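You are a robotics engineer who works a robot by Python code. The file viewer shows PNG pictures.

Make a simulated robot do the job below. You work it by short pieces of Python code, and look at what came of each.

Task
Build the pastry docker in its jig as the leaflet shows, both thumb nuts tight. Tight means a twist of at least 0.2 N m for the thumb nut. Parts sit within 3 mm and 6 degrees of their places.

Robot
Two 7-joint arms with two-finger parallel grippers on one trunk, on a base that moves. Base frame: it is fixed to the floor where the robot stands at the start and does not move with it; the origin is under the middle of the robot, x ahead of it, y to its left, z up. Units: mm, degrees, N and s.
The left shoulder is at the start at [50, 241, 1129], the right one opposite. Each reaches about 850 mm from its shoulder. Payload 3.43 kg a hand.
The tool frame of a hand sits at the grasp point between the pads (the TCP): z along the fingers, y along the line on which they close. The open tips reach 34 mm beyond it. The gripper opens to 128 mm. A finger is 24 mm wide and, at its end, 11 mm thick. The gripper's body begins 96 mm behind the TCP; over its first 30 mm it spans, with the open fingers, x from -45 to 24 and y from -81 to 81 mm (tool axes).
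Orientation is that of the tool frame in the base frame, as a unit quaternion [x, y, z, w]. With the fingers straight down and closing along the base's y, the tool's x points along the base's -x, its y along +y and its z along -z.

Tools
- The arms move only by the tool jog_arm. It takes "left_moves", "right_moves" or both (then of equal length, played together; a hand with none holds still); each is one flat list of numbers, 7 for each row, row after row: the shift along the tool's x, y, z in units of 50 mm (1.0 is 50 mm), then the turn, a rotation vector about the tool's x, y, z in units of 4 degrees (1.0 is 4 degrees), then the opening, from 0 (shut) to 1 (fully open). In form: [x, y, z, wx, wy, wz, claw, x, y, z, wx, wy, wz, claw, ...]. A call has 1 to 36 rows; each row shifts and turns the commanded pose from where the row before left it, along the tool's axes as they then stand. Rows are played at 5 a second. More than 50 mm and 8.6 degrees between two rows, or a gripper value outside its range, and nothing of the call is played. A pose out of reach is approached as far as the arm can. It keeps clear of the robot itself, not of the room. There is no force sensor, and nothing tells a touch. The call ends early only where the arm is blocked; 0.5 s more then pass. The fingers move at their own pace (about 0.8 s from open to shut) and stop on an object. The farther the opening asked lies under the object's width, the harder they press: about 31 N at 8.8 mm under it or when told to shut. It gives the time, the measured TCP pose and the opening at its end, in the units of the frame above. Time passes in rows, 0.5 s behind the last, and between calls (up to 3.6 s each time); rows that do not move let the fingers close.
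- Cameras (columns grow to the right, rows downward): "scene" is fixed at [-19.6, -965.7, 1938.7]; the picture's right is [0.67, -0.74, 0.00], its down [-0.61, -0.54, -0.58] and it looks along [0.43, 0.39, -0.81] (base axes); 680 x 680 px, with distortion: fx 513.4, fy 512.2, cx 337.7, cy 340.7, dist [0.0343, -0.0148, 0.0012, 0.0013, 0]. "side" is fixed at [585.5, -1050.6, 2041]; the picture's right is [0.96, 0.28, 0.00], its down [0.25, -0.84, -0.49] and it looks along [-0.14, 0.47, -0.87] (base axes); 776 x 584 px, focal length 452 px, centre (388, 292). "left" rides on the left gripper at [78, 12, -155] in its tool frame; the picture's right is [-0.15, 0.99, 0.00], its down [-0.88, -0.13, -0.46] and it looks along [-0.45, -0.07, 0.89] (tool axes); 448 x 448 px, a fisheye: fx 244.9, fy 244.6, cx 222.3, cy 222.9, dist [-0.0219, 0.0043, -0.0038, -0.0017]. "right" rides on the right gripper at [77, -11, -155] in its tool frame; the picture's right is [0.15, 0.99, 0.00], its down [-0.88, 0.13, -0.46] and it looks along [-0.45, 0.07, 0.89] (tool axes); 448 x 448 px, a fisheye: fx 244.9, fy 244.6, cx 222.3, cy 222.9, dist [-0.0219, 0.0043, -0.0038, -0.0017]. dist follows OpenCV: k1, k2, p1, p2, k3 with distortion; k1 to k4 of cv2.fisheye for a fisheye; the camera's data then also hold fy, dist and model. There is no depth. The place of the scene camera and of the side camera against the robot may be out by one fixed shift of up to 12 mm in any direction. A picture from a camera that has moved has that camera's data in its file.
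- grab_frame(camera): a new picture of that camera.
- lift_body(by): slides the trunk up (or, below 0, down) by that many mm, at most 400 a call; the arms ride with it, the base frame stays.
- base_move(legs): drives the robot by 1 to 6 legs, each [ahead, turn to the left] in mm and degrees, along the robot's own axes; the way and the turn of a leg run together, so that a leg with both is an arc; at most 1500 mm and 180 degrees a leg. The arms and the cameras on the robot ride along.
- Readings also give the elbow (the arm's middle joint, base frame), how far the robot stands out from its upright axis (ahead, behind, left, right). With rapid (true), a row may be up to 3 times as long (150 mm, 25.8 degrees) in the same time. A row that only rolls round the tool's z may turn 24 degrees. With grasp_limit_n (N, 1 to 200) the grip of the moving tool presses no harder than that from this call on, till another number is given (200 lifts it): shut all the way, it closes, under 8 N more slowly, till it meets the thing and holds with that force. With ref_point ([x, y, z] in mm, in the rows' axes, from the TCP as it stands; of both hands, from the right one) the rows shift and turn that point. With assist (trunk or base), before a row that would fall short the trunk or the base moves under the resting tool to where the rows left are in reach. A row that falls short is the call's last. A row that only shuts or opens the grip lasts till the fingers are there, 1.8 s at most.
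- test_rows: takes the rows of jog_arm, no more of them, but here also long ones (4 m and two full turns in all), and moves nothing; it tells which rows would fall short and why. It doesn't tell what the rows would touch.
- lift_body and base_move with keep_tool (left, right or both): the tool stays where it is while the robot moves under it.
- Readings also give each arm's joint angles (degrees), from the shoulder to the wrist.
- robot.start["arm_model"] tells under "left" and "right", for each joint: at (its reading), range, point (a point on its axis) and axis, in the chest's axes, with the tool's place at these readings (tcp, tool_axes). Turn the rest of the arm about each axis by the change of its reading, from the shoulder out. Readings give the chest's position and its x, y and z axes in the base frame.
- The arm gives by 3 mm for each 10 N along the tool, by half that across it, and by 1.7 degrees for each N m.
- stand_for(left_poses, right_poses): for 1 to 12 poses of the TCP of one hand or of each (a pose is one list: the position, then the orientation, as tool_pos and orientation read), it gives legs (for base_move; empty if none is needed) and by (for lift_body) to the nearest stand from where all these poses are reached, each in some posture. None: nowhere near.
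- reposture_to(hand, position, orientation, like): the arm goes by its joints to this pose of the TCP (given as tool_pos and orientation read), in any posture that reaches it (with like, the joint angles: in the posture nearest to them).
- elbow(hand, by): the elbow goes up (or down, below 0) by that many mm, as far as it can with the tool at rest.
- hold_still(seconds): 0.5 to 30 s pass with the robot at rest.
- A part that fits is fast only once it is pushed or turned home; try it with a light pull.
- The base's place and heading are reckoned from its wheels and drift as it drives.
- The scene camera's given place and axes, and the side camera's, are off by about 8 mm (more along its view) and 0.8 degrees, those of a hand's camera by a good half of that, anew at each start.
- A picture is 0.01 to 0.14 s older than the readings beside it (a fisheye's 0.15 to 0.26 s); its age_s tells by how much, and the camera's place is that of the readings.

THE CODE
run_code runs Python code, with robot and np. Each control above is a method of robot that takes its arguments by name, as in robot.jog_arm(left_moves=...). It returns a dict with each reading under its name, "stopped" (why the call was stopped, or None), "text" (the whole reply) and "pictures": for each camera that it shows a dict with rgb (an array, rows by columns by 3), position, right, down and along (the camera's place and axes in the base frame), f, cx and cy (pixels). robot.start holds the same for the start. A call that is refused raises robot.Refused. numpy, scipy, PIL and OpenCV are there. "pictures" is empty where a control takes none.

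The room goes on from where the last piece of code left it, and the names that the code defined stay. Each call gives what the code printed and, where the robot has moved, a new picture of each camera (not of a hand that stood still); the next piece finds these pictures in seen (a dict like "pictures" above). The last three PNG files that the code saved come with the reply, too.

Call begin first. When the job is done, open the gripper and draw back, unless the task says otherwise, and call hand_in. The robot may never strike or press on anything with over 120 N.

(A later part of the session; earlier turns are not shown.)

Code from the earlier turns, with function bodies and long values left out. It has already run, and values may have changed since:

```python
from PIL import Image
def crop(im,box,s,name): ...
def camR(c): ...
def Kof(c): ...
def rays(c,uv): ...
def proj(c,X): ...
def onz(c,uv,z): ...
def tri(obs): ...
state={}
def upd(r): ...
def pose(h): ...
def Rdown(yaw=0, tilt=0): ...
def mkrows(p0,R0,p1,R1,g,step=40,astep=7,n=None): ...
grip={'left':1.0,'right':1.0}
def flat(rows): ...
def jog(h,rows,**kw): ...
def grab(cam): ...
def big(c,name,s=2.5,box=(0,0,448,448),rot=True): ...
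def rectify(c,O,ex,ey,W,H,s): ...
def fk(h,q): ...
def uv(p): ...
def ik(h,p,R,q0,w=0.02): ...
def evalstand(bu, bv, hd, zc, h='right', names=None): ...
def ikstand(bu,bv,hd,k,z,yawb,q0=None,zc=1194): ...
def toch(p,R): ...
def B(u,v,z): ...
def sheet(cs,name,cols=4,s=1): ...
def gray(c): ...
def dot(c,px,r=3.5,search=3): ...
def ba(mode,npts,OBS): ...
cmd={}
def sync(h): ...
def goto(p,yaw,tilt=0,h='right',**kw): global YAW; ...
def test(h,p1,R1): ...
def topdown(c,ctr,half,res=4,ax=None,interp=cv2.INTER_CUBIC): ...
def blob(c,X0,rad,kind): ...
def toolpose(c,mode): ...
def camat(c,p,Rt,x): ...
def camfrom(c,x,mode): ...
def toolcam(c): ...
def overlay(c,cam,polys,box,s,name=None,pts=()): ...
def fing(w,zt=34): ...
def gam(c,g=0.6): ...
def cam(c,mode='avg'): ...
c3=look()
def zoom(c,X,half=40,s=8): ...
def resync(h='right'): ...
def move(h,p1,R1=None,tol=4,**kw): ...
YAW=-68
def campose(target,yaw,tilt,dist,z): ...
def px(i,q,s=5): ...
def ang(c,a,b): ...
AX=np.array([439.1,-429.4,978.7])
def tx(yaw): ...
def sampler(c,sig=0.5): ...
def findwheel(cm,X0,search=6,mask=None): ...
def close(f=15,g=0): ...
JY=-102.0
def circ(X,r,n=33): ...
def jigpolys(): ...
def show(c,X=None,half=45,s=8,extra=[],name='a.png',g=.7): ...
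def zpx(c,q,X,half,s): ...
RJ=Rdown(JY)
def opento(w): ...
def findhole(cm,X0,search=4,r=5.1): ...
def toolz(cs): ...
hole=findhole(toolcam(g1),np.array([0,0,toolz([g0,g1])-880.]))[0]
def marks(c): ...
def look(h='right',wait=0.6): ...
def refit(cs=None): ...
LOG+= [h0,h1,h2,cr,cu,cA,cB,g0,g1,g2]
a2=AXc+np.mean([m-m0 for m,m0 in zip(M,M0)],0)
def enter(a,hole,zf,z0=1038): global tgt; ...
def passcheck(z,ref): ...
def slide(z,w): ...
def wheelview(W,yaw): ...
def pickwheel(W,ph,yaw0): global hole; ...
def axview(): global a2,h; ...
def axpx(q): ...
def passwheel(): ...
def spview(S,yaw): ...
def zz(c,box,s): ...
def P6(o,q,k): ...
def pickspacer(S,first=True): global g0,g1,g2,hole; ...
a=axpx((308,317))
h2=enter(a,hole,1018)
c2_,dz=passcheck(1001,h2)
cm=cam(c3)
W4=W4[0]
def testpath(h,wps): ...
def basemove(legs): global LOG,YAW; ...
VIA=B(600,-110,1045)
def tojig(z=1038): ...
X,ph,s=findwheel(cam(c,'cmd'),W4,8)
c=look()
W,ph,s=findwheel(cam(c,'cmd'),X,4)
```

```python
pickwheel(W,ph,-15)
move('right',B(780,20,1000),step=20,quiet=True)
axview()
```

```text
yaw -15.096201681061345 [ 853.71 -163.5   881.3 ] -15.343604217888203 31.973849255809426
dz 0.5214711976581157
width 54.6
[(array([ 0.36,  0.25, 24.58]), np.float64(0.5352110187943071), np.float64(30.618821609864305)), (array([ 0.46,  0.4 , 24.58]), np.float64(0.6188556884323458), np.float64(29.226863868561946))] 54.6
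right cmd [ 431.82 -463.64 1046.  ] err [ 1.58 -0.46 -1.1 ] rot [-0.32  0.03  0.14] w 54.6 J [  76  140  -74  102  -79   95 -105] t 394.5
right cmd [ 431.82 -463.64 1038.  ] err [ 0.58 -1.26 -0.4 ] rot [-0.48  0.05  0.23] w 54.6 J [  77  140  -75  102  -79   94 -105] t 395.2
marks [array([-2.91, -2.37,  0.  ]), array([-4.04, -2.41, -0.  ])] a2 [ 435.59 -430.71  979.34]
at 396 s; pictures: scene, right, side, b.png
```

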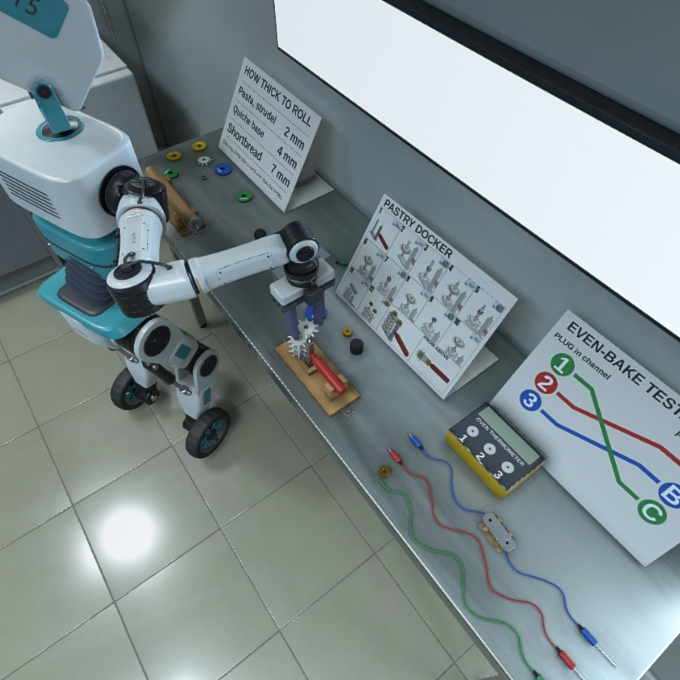

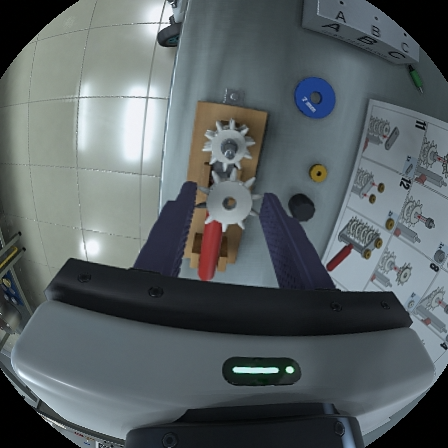

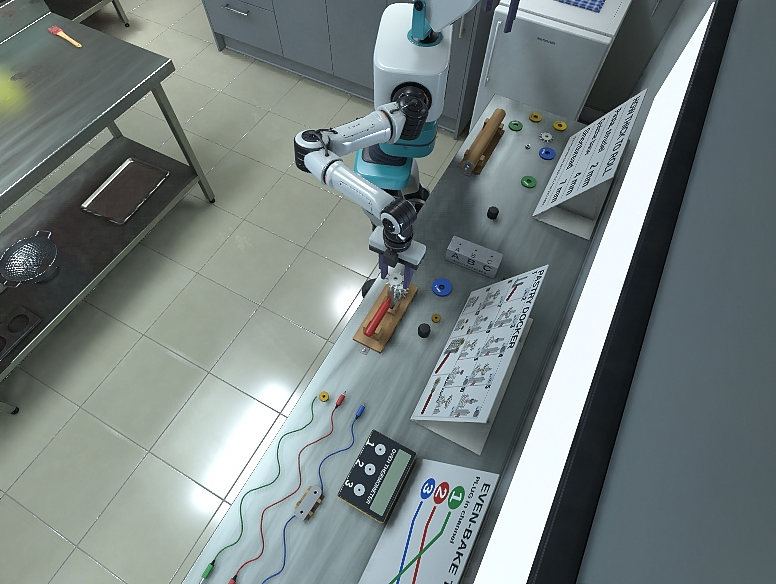

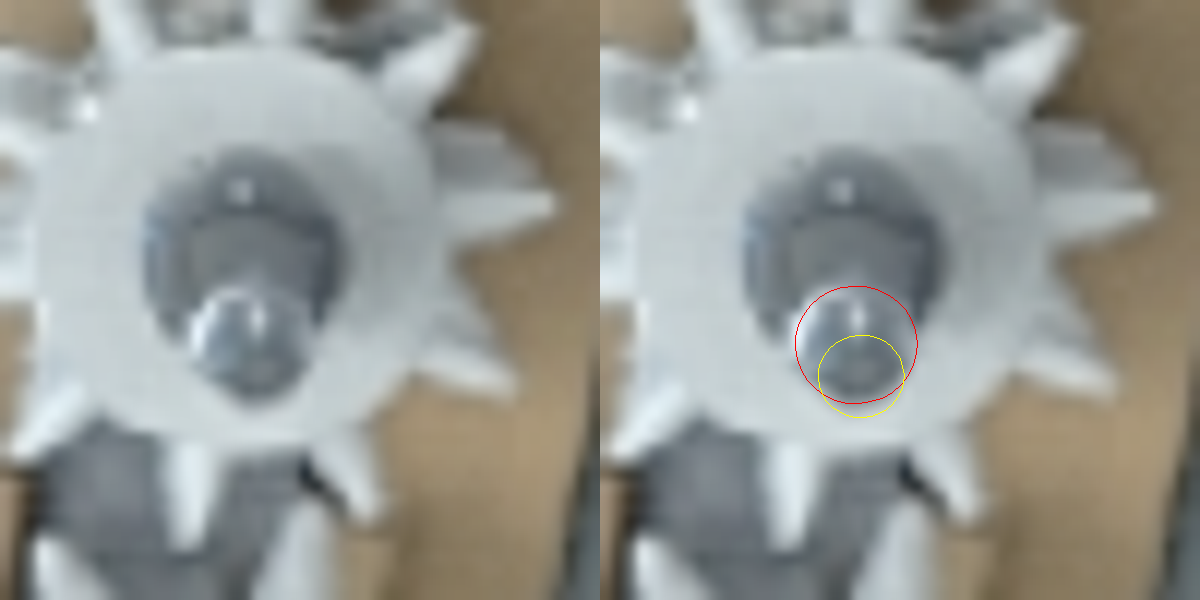

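```python
a=axpx((253,338));print(a-a2)
h2=enter(a,hole,1016)
```

```text
[-0.17  0.49 -0.14]
right cmd [ 434.94 -430.6  1016.  ] err [ 0.86 -1.5  -0.2 ] rot [ 0.23 -0.11  0.14] w 54.6 J [  79  142  -78  110  -80   92 -100] t 400.0
at 401 s; pictures: scene, right, side, a.png
```

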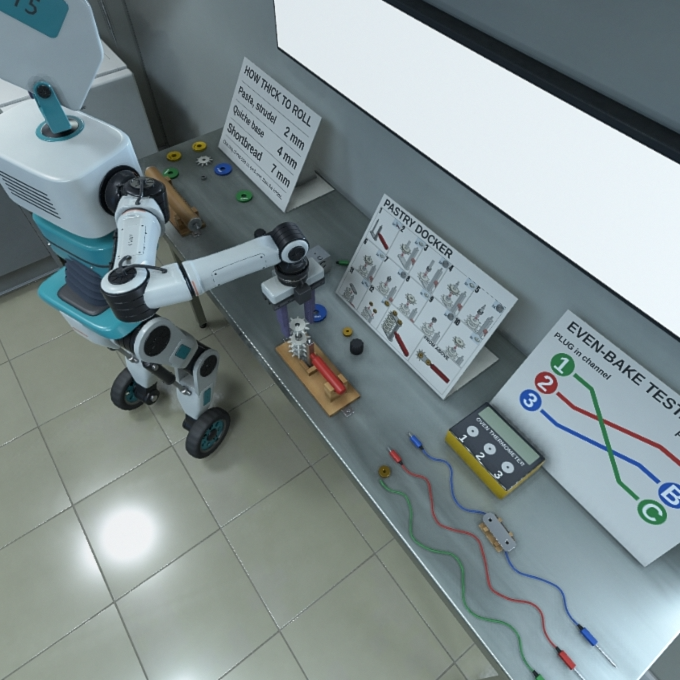

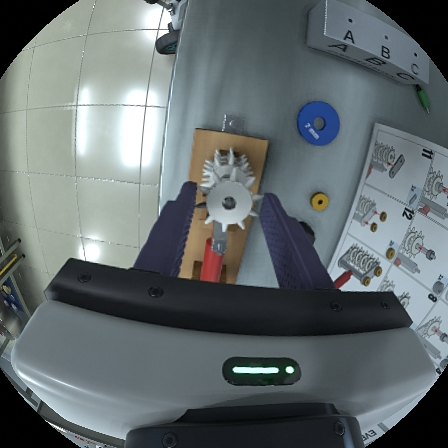

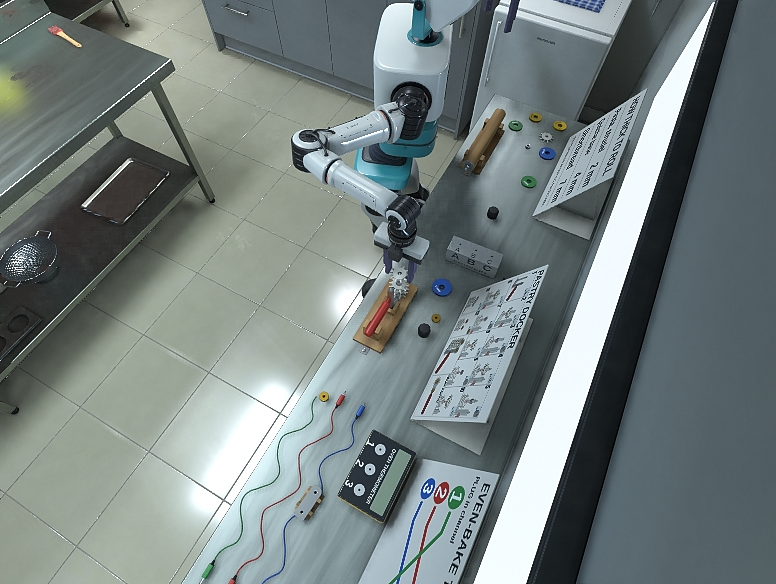

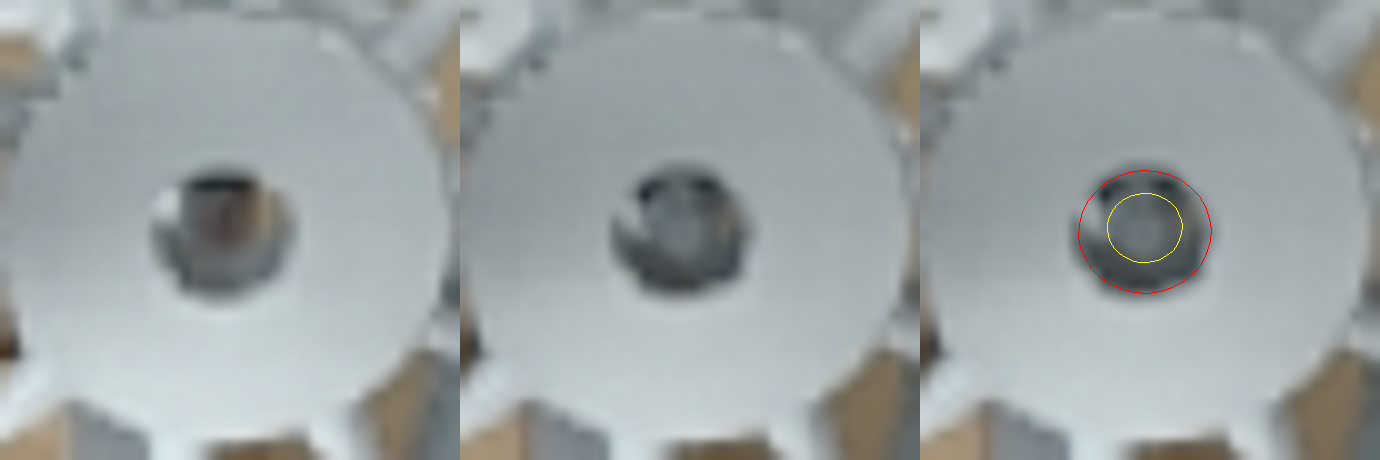

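```python
passwheel()
ra,rb,rc=slide(982.3,70)
for k in (ra,rb): print(findwheel(toolcam(k),hole,3))
move('right',VIA,Rdown(-80),step=30,quiet=True,tol=6);YAW=-80
goto(B(620,200,1030),-50,step=30,tol=6)
goto(B(640,460,1000),-30,step=25,tol=6);c=look()
big(c,'b.png',3,(0,0,448,300),rot=False)
```

```text
z 1008 dz 1.05 marks shift [array([-0.1 ,  0.22]), None] w 54.6
[-0.3  -0.07  0.  ]
right cmd [ 434.94 -430.6   982.3 ] err [ 1.46 -0.8   0.6 ] rot [ 0.16 -0.02  0.14] w 54.6 J [ 81 142 -85 111 -84  87 -99] t 404.4
width 69.9
(array([ 0.3 ,  0.18, 24.58]), np.float64(-0.5772462626413769), np.float64(15.242828259074678))
(array([ 0.92, -0.3 , 24.58]), np.float64(0.3900349262068156), np.float64(17.78324200723919))
right cmd [ 649.     56.54 1030.  ] err [ 0.3  -0.74 -1.7 ] rot [-0.05 -0.1  -0.16] w 69.9 J [ 89  46 -76 124 -83 101 -43] t 413.3
right cmd [ 726.54  305.51 1000.  ] err [-0.84 -1.51 -1.1 ] rot [-0.22  0.06  0.2 ] w 69.9 J [ 89  -2 -82  69 -93  97 -70] t 416.0
at 417 s; pictures: scene, right, side, a.png, b.png
```

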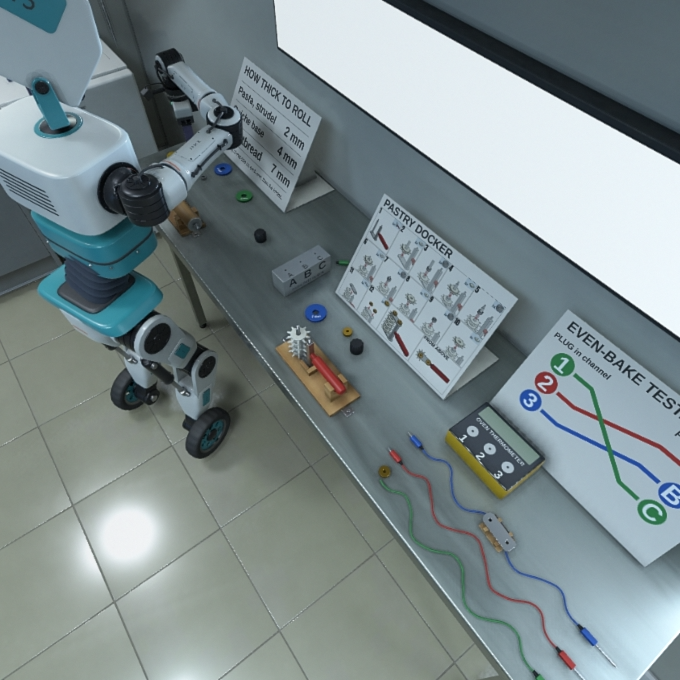

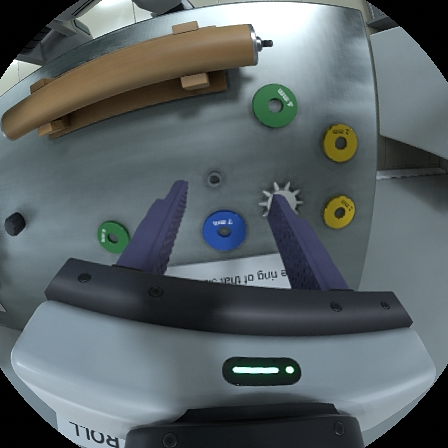

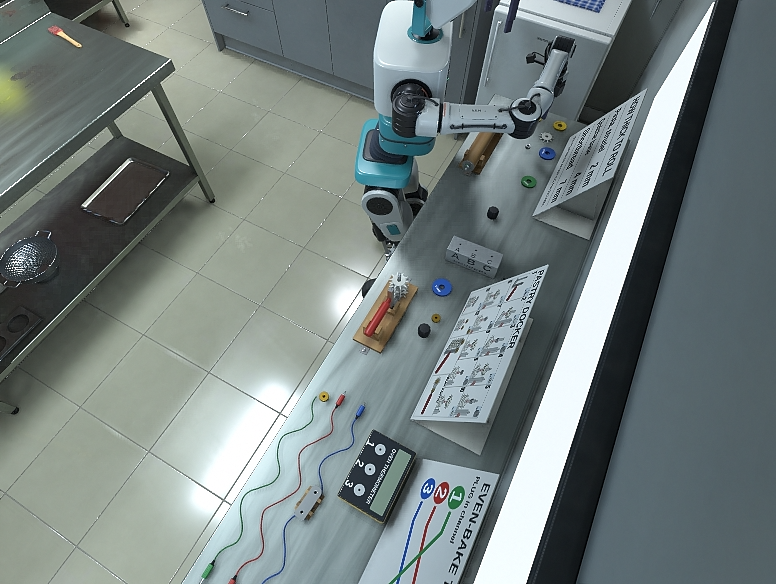

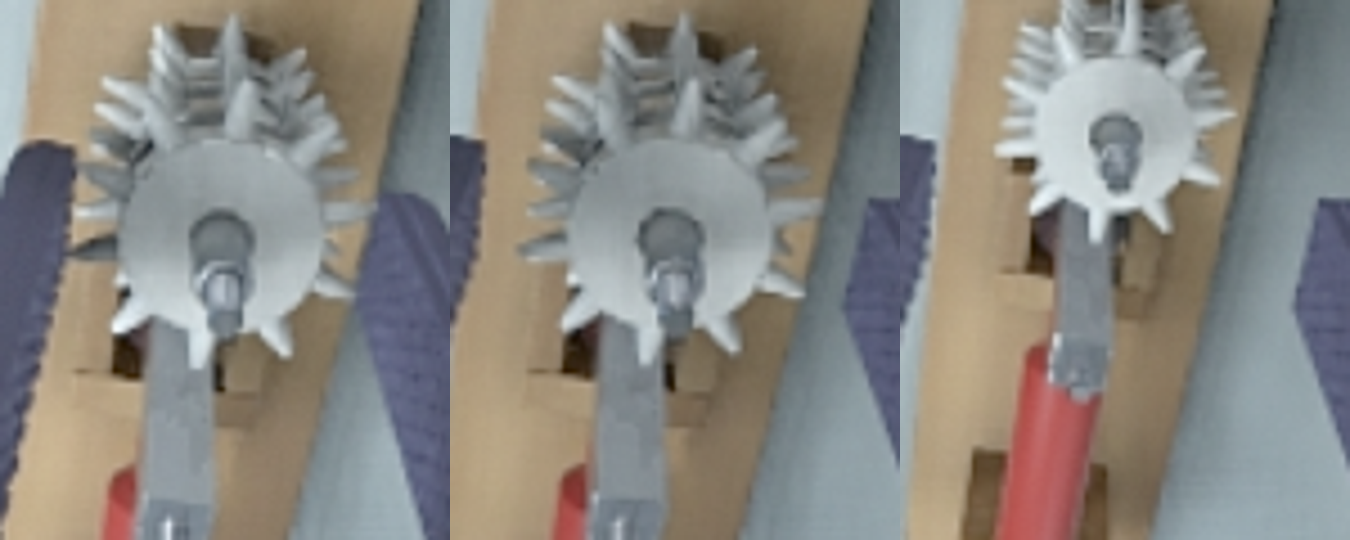

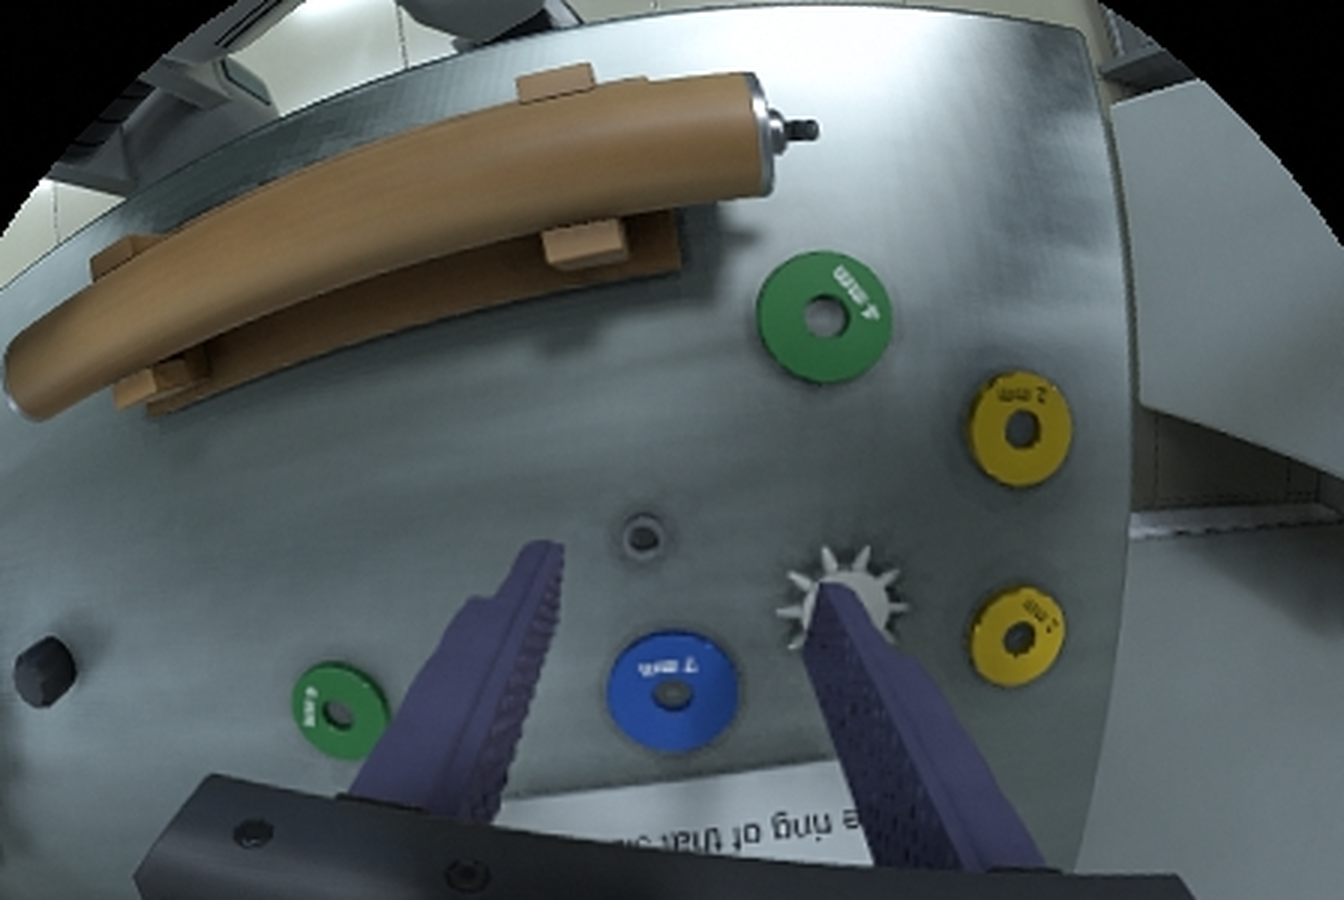

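```python
cm=cam(c,'cmd');far={k:onz(cm,q,880) for k,q in dict(s4=(214,179),w5=(280,201),blue=(224,230),green=(275,105),y1=(340,143),y2=(339,212)).items()}
for k,v in far.items(): print(k,v,uv(v))
S=far['s4']
goto(np.r_[S[:2],960],-30,g=32/128,step=12,tol=6)
pickspacer(S)
move('right',np.r_[cmd['right'][0][:2],1000],step=20,quiet=True,tol=6)
goto(B(620,200,1020),-50,step=30,tol=6)
axview()
```

```text
s4 [729.53 288.8  880.  ] [646.64 444.38 880.  ]
w5 [784.8  354.51 880.  ] [685.85 520.77 880.  ]
blue [797.58 275.01 880.  ] [716.05 446.13 880.  ]
green [671.59 384.52 880.  ] [568.8  524.75 880.  ]
y1 [737.5  449.72 880.  ] [618.49 603.02 880.  ]
y2 [829.28 429.57 880.  ] [712.45 603.87 880.  ]
right cmd [729.53 288.8  960.  ] err [-2.13 -0.9  -1.8 ] rot [-0.22  0.06  0.2 ] w 50.0 J [ 86   2 -85  73 -96  94 -70] t 417.8
[729.53 287.68 880.  ] 9.209589650818904
dz -0.8764763268540037
width 16.7
[(array([ 0.97,  0.15, 26.04]), np.float64(9.09899073097511)), (array([ 0.79,  0.19, 26.04]), np.float64(8.410741393098057))] 16.7
right cmd [ 649.     56.54 1020.  ] err [-0.4  -1.04 -2.9 ] rot [-0.1   0.05 -0.05] w 16.7 J [ 87  46 -75 124 -84 102 -43] t 430.9
right cmd [ 431.82 -463.64 1046.  ] err [ 1.28 -0.86  0.8 ] rot [0.09 0.07 0.39] w 16.7 J [  81  139  -74  101  -81   99 -105] t 436.8
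right cmd [ 431.82 -463.64 1038.  ] err [3.08 0.04 0.7 ] rot [0.09 0.07 0.55] w 16.7 J [  82  138  -75  101  -82   98 -105] t 437.4
marks [array([-4.15, -3.83,  0.  ]), array([-5.48, -3.77, -0.  ])] a2 [ 434.25 -432.13  979.34]
at 438 s; pictures: scene, right, side, c.png, b.png
```

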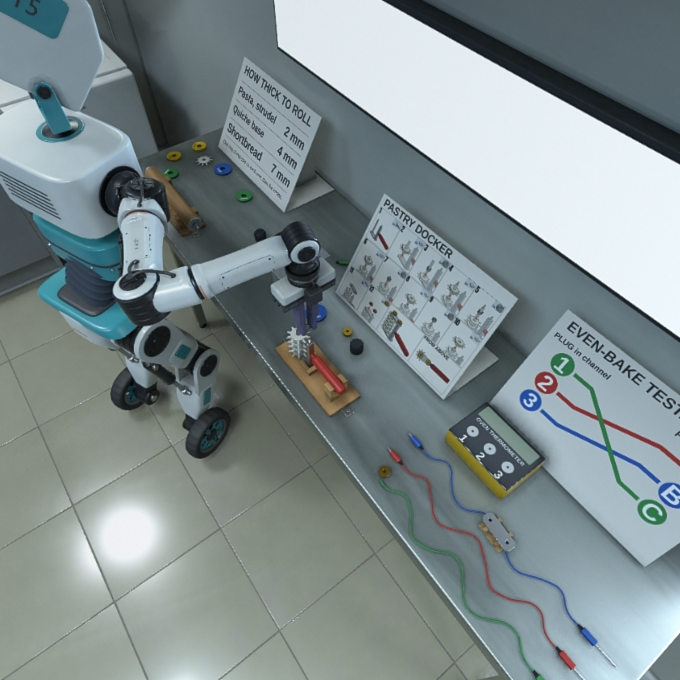

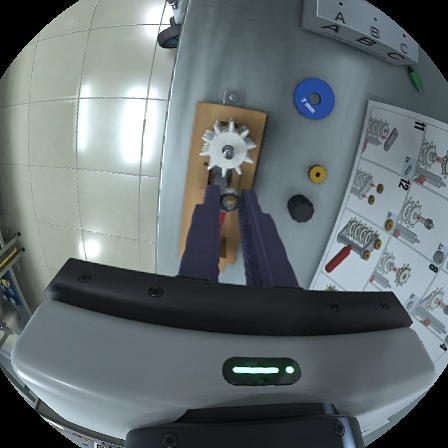

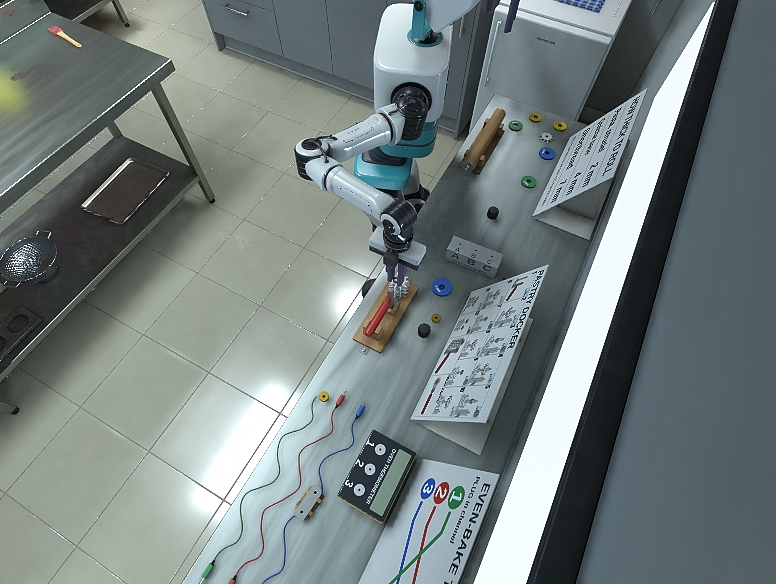

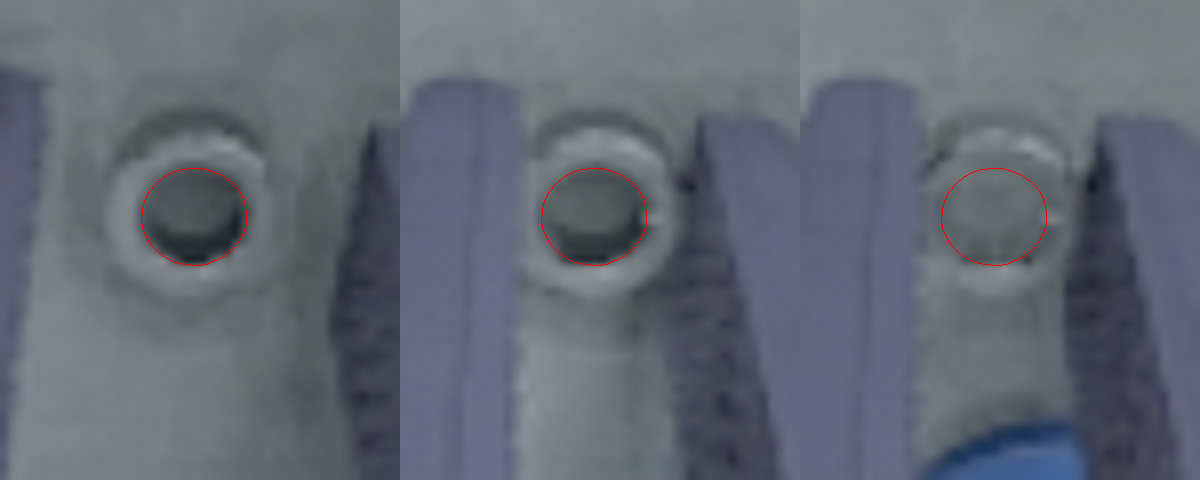

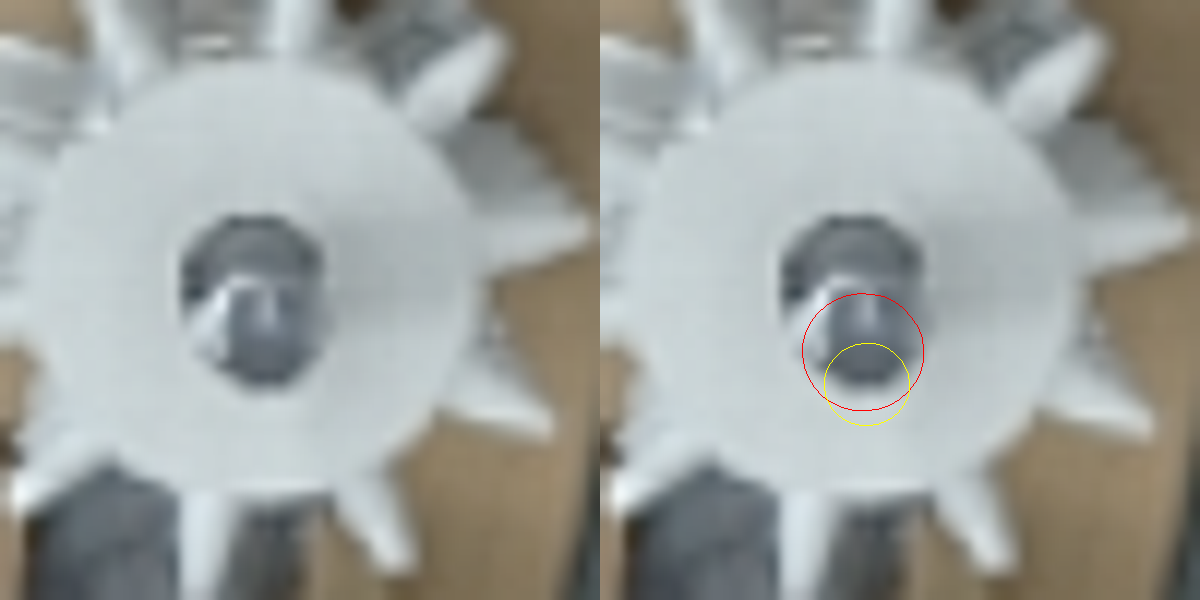

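```python
a=axpx((260,325));print(a-a2)
h2=enter(a,hole,1017.5)
```

```text
[-0.08  2.04 -0.14]
right cmd [ 433.83 -430.82 1017.5 ] err [ 1.37 -0.48 -1.  ] rot [0.09 0.07 0.39] w 16.7 J [  83  141  -78  110  -82   95 -100] t 442.2
at 443 s; pictures: scene, right, side, a.png
```

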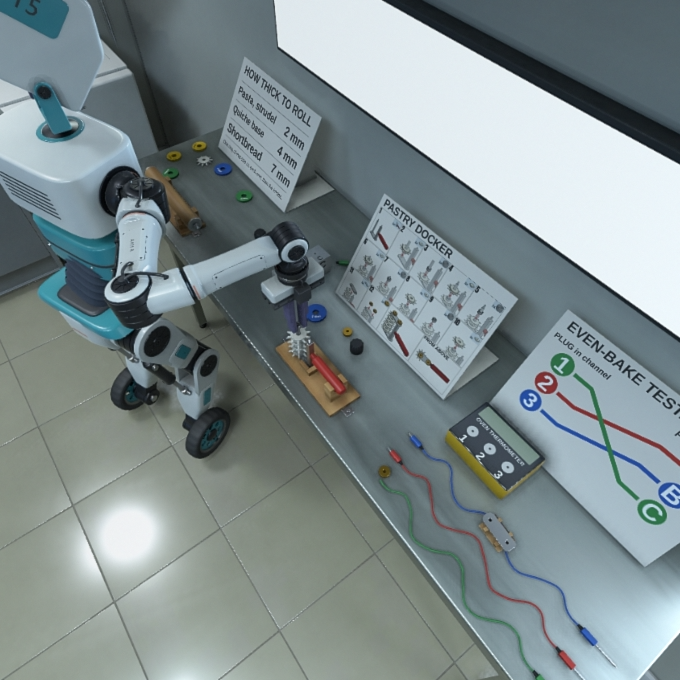

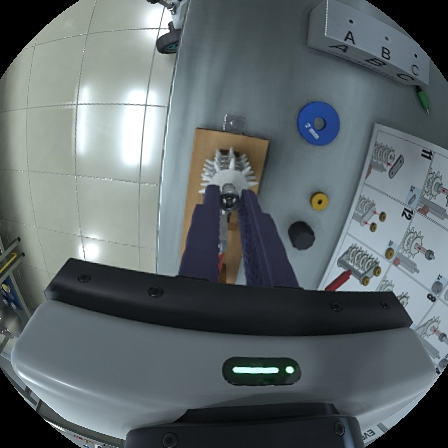

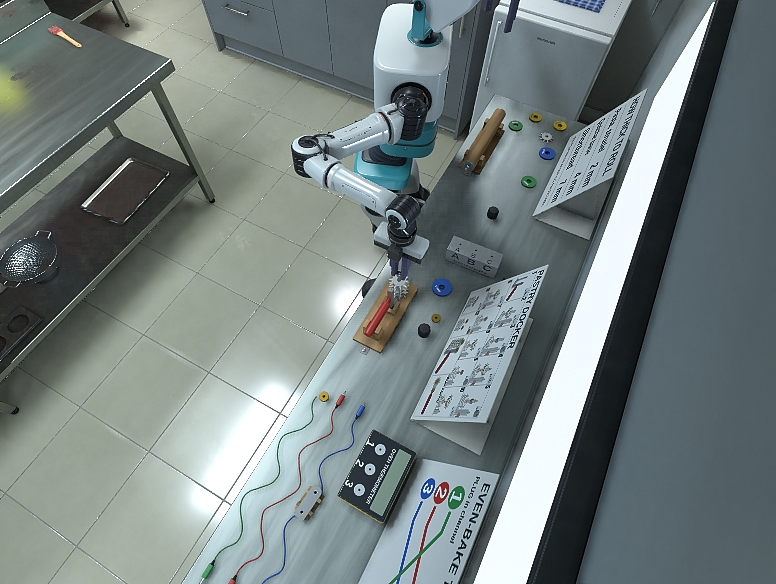

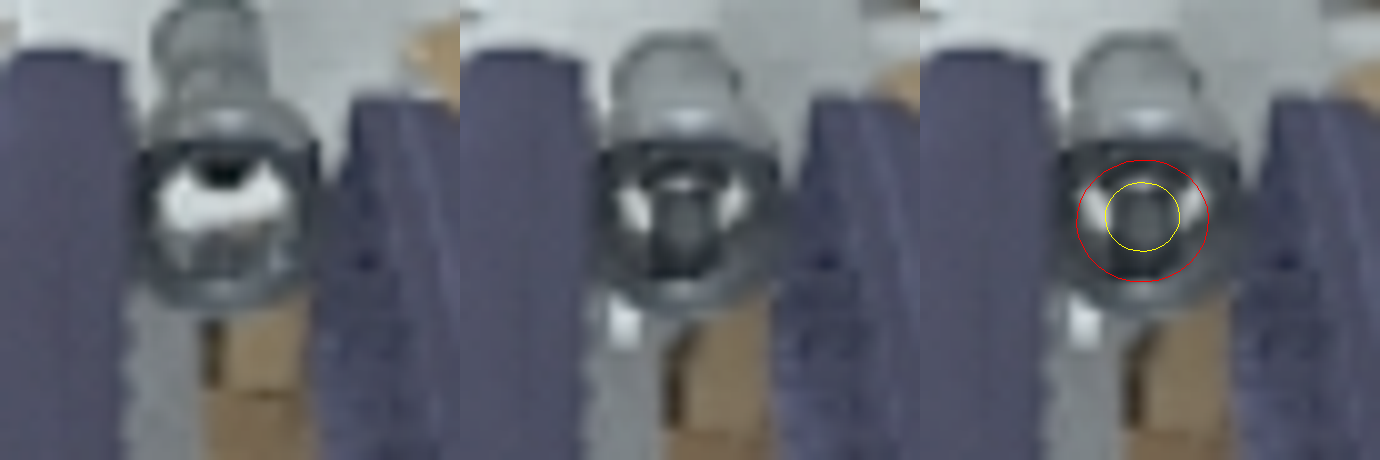

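```python
c,dz=passcheck(1008.5,h2);assert dz<2.2
c2_,dz=passcheck(1002,h2);assert dz<2.2
ra,rb,rc=slide(993.7,28)
W=far['w5']
print(testpath('right',[(VIA,Rdown(-80)),(B(620,200,1030),Rdown(-70)),(np.r_[W[:2],990],Rdown(-75)),(np.r_[W[:2],906],Rdown(-75))]))
move('right',VIA,Rdown(-80),g=70/128,step=30,quiet=True,tol=6);YAW=-80
goto(B(620,200,1030),-70,step=30,tol=6)
goto(np.r_[W[:2],990],-75,step=25,tol=6)
goto(np.r_[W[:2],950],-75,step=12,tol=6);c=look()
W,ph,s=findwheel(cam(c,'cmd'),np.r_[W[:2],881.3],6);print(W,ph,s)
```

```text
z 1008.5 dz -0.38 marks shift [array([0.42, 0.18]), None] w 16.7
z 1002 dz -0.48 marks shift [array([-0.11, -0.22]), None] w 16.7
right cmd [ 433.83 -430.82  993.7 ] err [ 1.17 -1.18 -1.1 ] rot [0.09 0.07 0.55] w 16.7 J [ 86 141 -84 111 -86  92 -99] t 447.8
width 28.1
right hand would fall short: row 14, 15, 16 (row 14: the arm would meet the robot's body; short by 6.0 mm and 0.0 degrees; no clear posture reaches the last pose from here; it does with the base 100.0 mm ahead and 0.0 to the left; it does with the tool turned by [13.0, -7.0, 0.0] degrees about the base axes; with assist the robot looks for a place from which the rows are in reach)
right cmd [ 649.     56.54 1030.  ] err [-0.    0.06 -1.  ] rot [-0.41  0.01  0.04] w 70.0 J [ 89  46 -75 124 -83 103 -22] t 456.8
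right cmd [784.8  354.51 990.  ] err [-2.5  -5.51 -2.9 ] rot [-0.2   0.3   0.44] w 70.0 J [ 91 -18 -83  34 -95  94 -44] t 460.0
time_s: 460.0
left_tool_pos: [511.3, 598.6, 1150.9]
left_orientation: [-0.332, 0.943, 0.0, 0.001]
left_grip_width: 127.9
left_joint angles: [152.4, 81.0, -118.8, 117.3, 114.1, -114.8, 68.8]
left_elbow: [270.1, 717.3, 1251.0]
right_tool_pos: [782.3, 349.0, 987.1]
right_orientation: [0.606, 0.796, -0.003, -0.001]
right_grip_width: 70.0
right_joint angles: [90.6, -18.0, -83.4, 34.5, -94.8, 94.3, -43.9]
right_elbow: [621.9, 95.7, 1205.8]
right hand out of reach, approached as far as the arm can: row 14 (row 14: the arm would meet the robot's body; short by 6.0 mm and 0.0 degrees)
right joints allo
Traceback (most recent call last):
  File "code69", line 9, in <module>
    goto(np.r_[W[:2],990],-75,step=25,tol=6)
    ~~~~^^^^^^^^^^^^^^^^^^^^^^^^^^^^^^^^^^^^
  File "code22", line 23, in goto
    return move(h,p,Rdown(yaw,tilt),**kw)
  File "code28", line 9, in move
    print(r['text'][:600]); raise RuntimeError('off %s %.1f'%(p-cmd[h][0],a))
                            ^^^^^^^^^^^^^^^^^^^^^^^^^^^^^^^^^^^^^^^^^^^^^^^^^
RuntimeError: off [-2.5  -5.51 -2.9 ] 0.6
at 460 s; pictures: scene, right, side, a.png
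```

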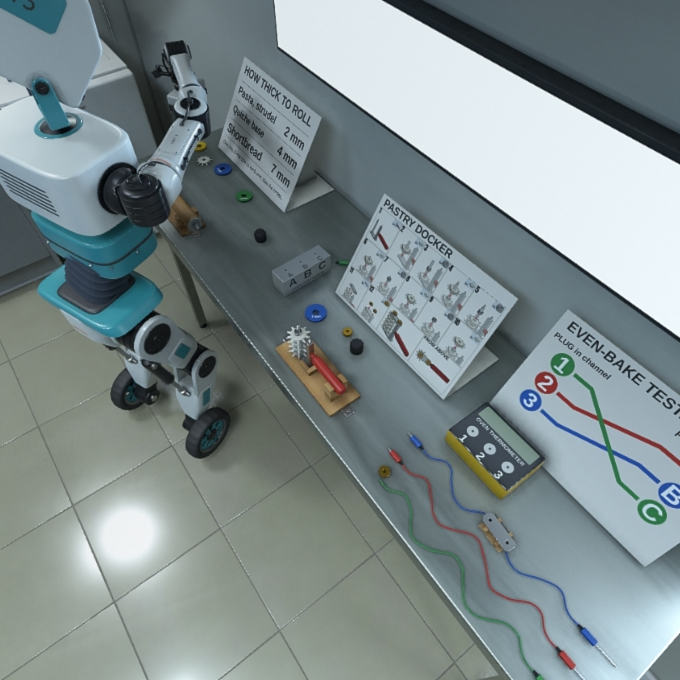

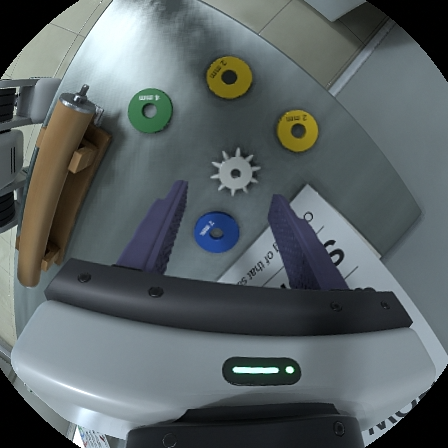

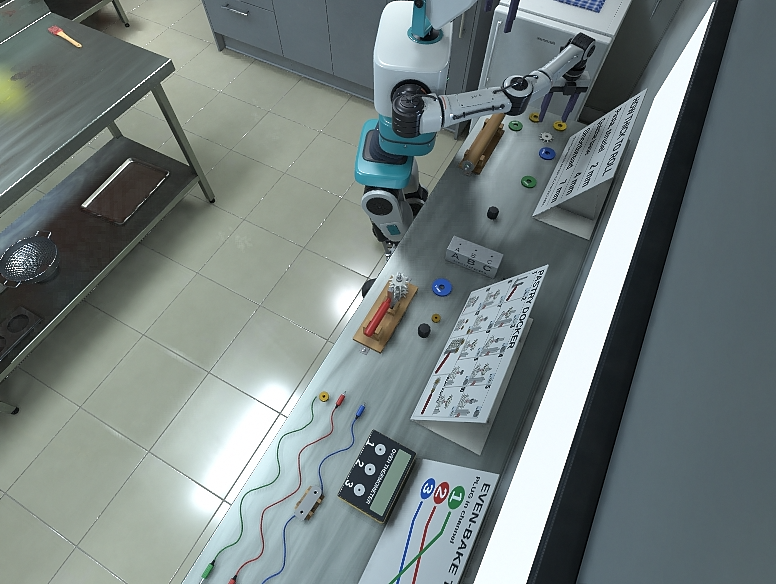

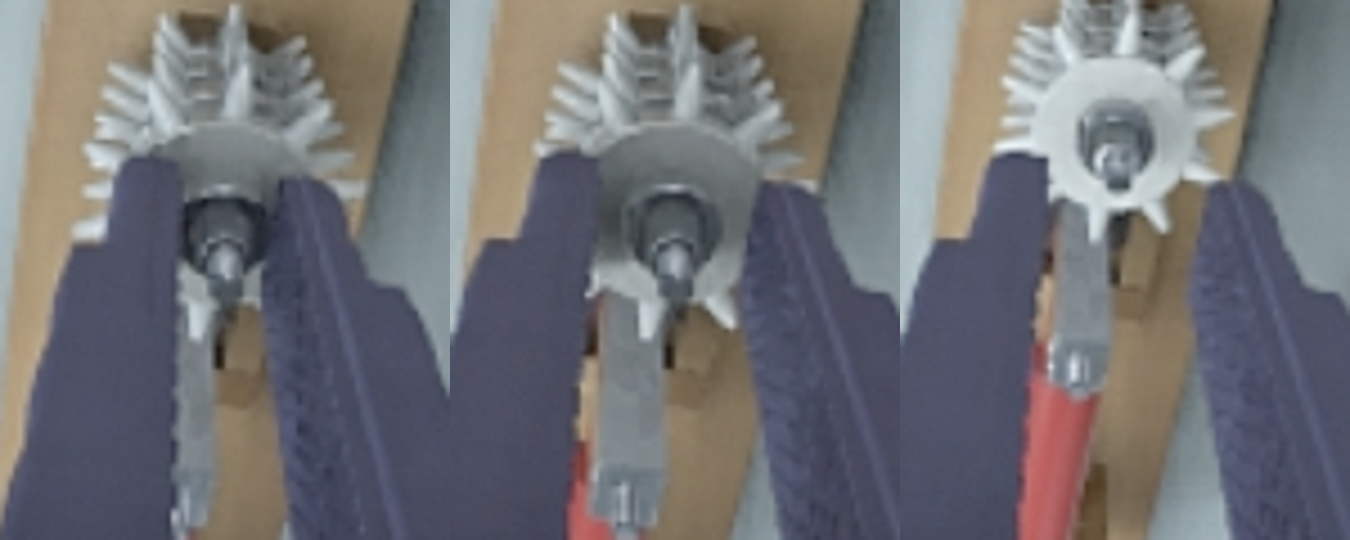

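```python
resync();goto(B(660,400,1010),-80,step=25,tol=6)
c=basemove([[0,7]])
t=testpath('right',[(np.r_[W[:2],990],Rdown(-75)),(np.r_[W[:2],904],Rdown(-75))]);print(t)
assert 'every row' in t
goto(np.r_[W[:2],990],-75,step=25,tol=6);c=look()
W,ph,s=findwheel(cam(c,'cmd'),np.r_[W[:2],881.3],9);print(W,ph,s)
goto(np.r_[W[:2],950],-75,step=12,tol=6);c=look()
W,ph,s=findwheel(cam(c,'cmd'),np.r_[W[:2],881.3],4);print(W,ph,s)
```

```text
right cmd [ 732.64  242.56 1010.  ] err [-1.24  0.44  1.2 ] rot [ 0.1  -0.24 -0.51] w 70.0 J [ 90  10 -81  82 -92  99 -18] t 462.0
None
[266.1, 166.9, 16.1] [267.1, 166.3, 1199.8] [719.1, 298.7, 1011.0]
every row is in reach
right cmd [784.8  354.51 990.  ] err [ 0.1  -1.01 -1.5 ] rot [0.32 0.04 0.02] w 70.0 J [ 90  -5 -83  49 -94  95 -35] t 467.0
[786.9  353.55 881.3 ] 0.17249924922549134 29.056320316012396
right cmd [786.9  353.55 950.  ] err [-0.3  -1.35  1.  ] rot [ 0.25 -0.05  0.02] w 70.0 J [ 86  -5 -85  49 -96  91 -35] t 468.8
[787.42 354.07 881.3 ] 0.3036804866976766 30.755786899549374
at 469 s; pictures: scene, right, left, side
```

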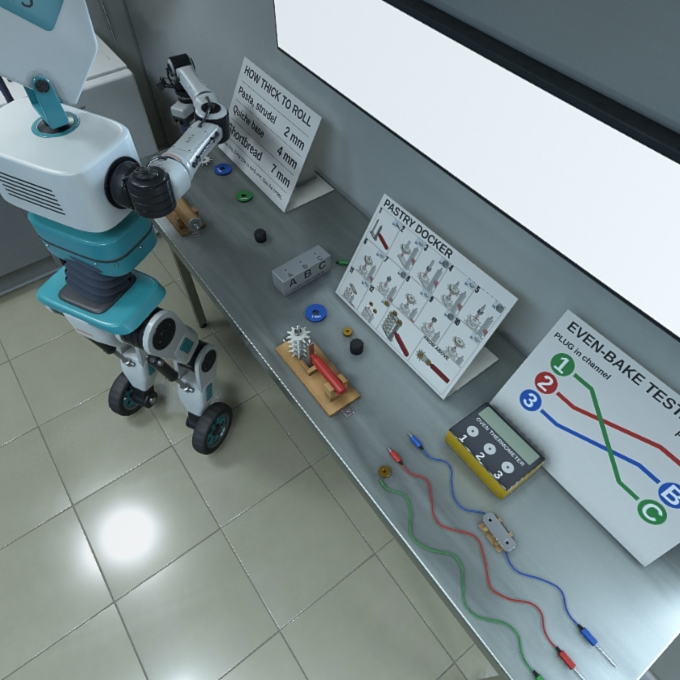

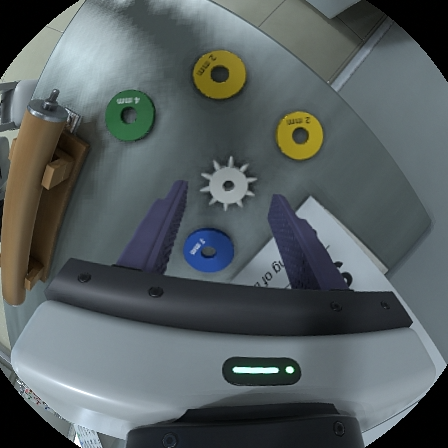

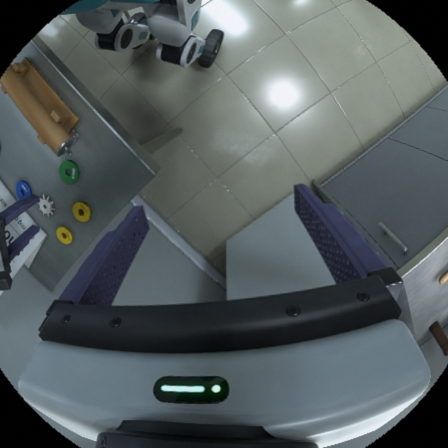

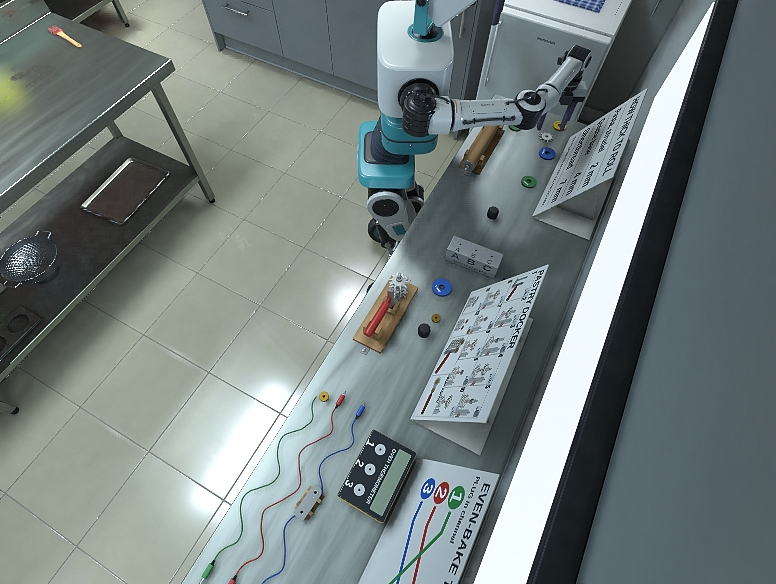

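```python
pickwheel(W,ph,-75)
move('right',np.r_[cmd['right'][0][:2],1010],step=20,quiet=True,tol=6)
goto(B(640,150,1050),-60,step=30,tol=6)
c=basemove([[0,-31]]);print(YAW,findwheel(toolcam(c),hole,2),hole)
VIA=B(540,-130,1045)
def tojig(z=1038):
    move('right',VIA,Rdown((YAW+JY)/2),step=30,quiet=True,tol=6)
    goto(np.r_[AX[:2],1046]-tx(JY)*35,JY,step=25,tol=6)
    move('right',np.r_[AX[:2],z]-tx(JY)*35,step=5,tol=6)
    return look()
axview()
```

```text
yaw -71.69631951330233 [787.53 354.17 881.3 ] 0.10930435353318768 31.356002595192102
dz 1.185702486111552
width 55.0
[(array([-0.1 ,  0.1 , 25.25]), np.float64(-0.5055856969721286), np.float64(33.2722748982462)), (array([-0.03,  0.15, 25.25]), np.float64(-1.2115427259956466), np.float64(29.424692545484973))] 55.0
right cmd [ 657.33    3.33 1050.  ] err [ 0.17 -1.33  0.2 ] rot [0.11 0.2  0.16] w 55.0 J [ 92  68 -74 130 -77 103 -40] t 482.3
None
[269.8, 167.5, -14.2] [267.9, 166.1, 1203.7] [523.1, -172.7, 1050.5]
-90.3 (array([-0.42,  0.27, 25.25]), np.float64(-3.1048629411012136), np.float64(21.15263305787785)) [-0.03  0.15 25.25]
right cmd [ 431.82 -463.64 1046.  ] err [-0.92  0.54 -0.7 ] rot [0.   0.   0.14] w 55.0 J [ 84  98 -69  98 -87 105 -92] t 490.4
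right cmd [ 431.82 -463.64 1038.  ] err [-0.92 -1.16 -0.5 ] rot [-0.16  0.02  0.14] w 55.0 J [ 84  99 -70  98 -87 103 -92] t 491.1
marks [array([ 1.87, -1.72,  0.  ]), array([ 1.55, -1.59,  0.  ])] a2 [ 440.78 -429.98  979.34]
at 492 s; pictures: scene, right, left, side, b.png
```

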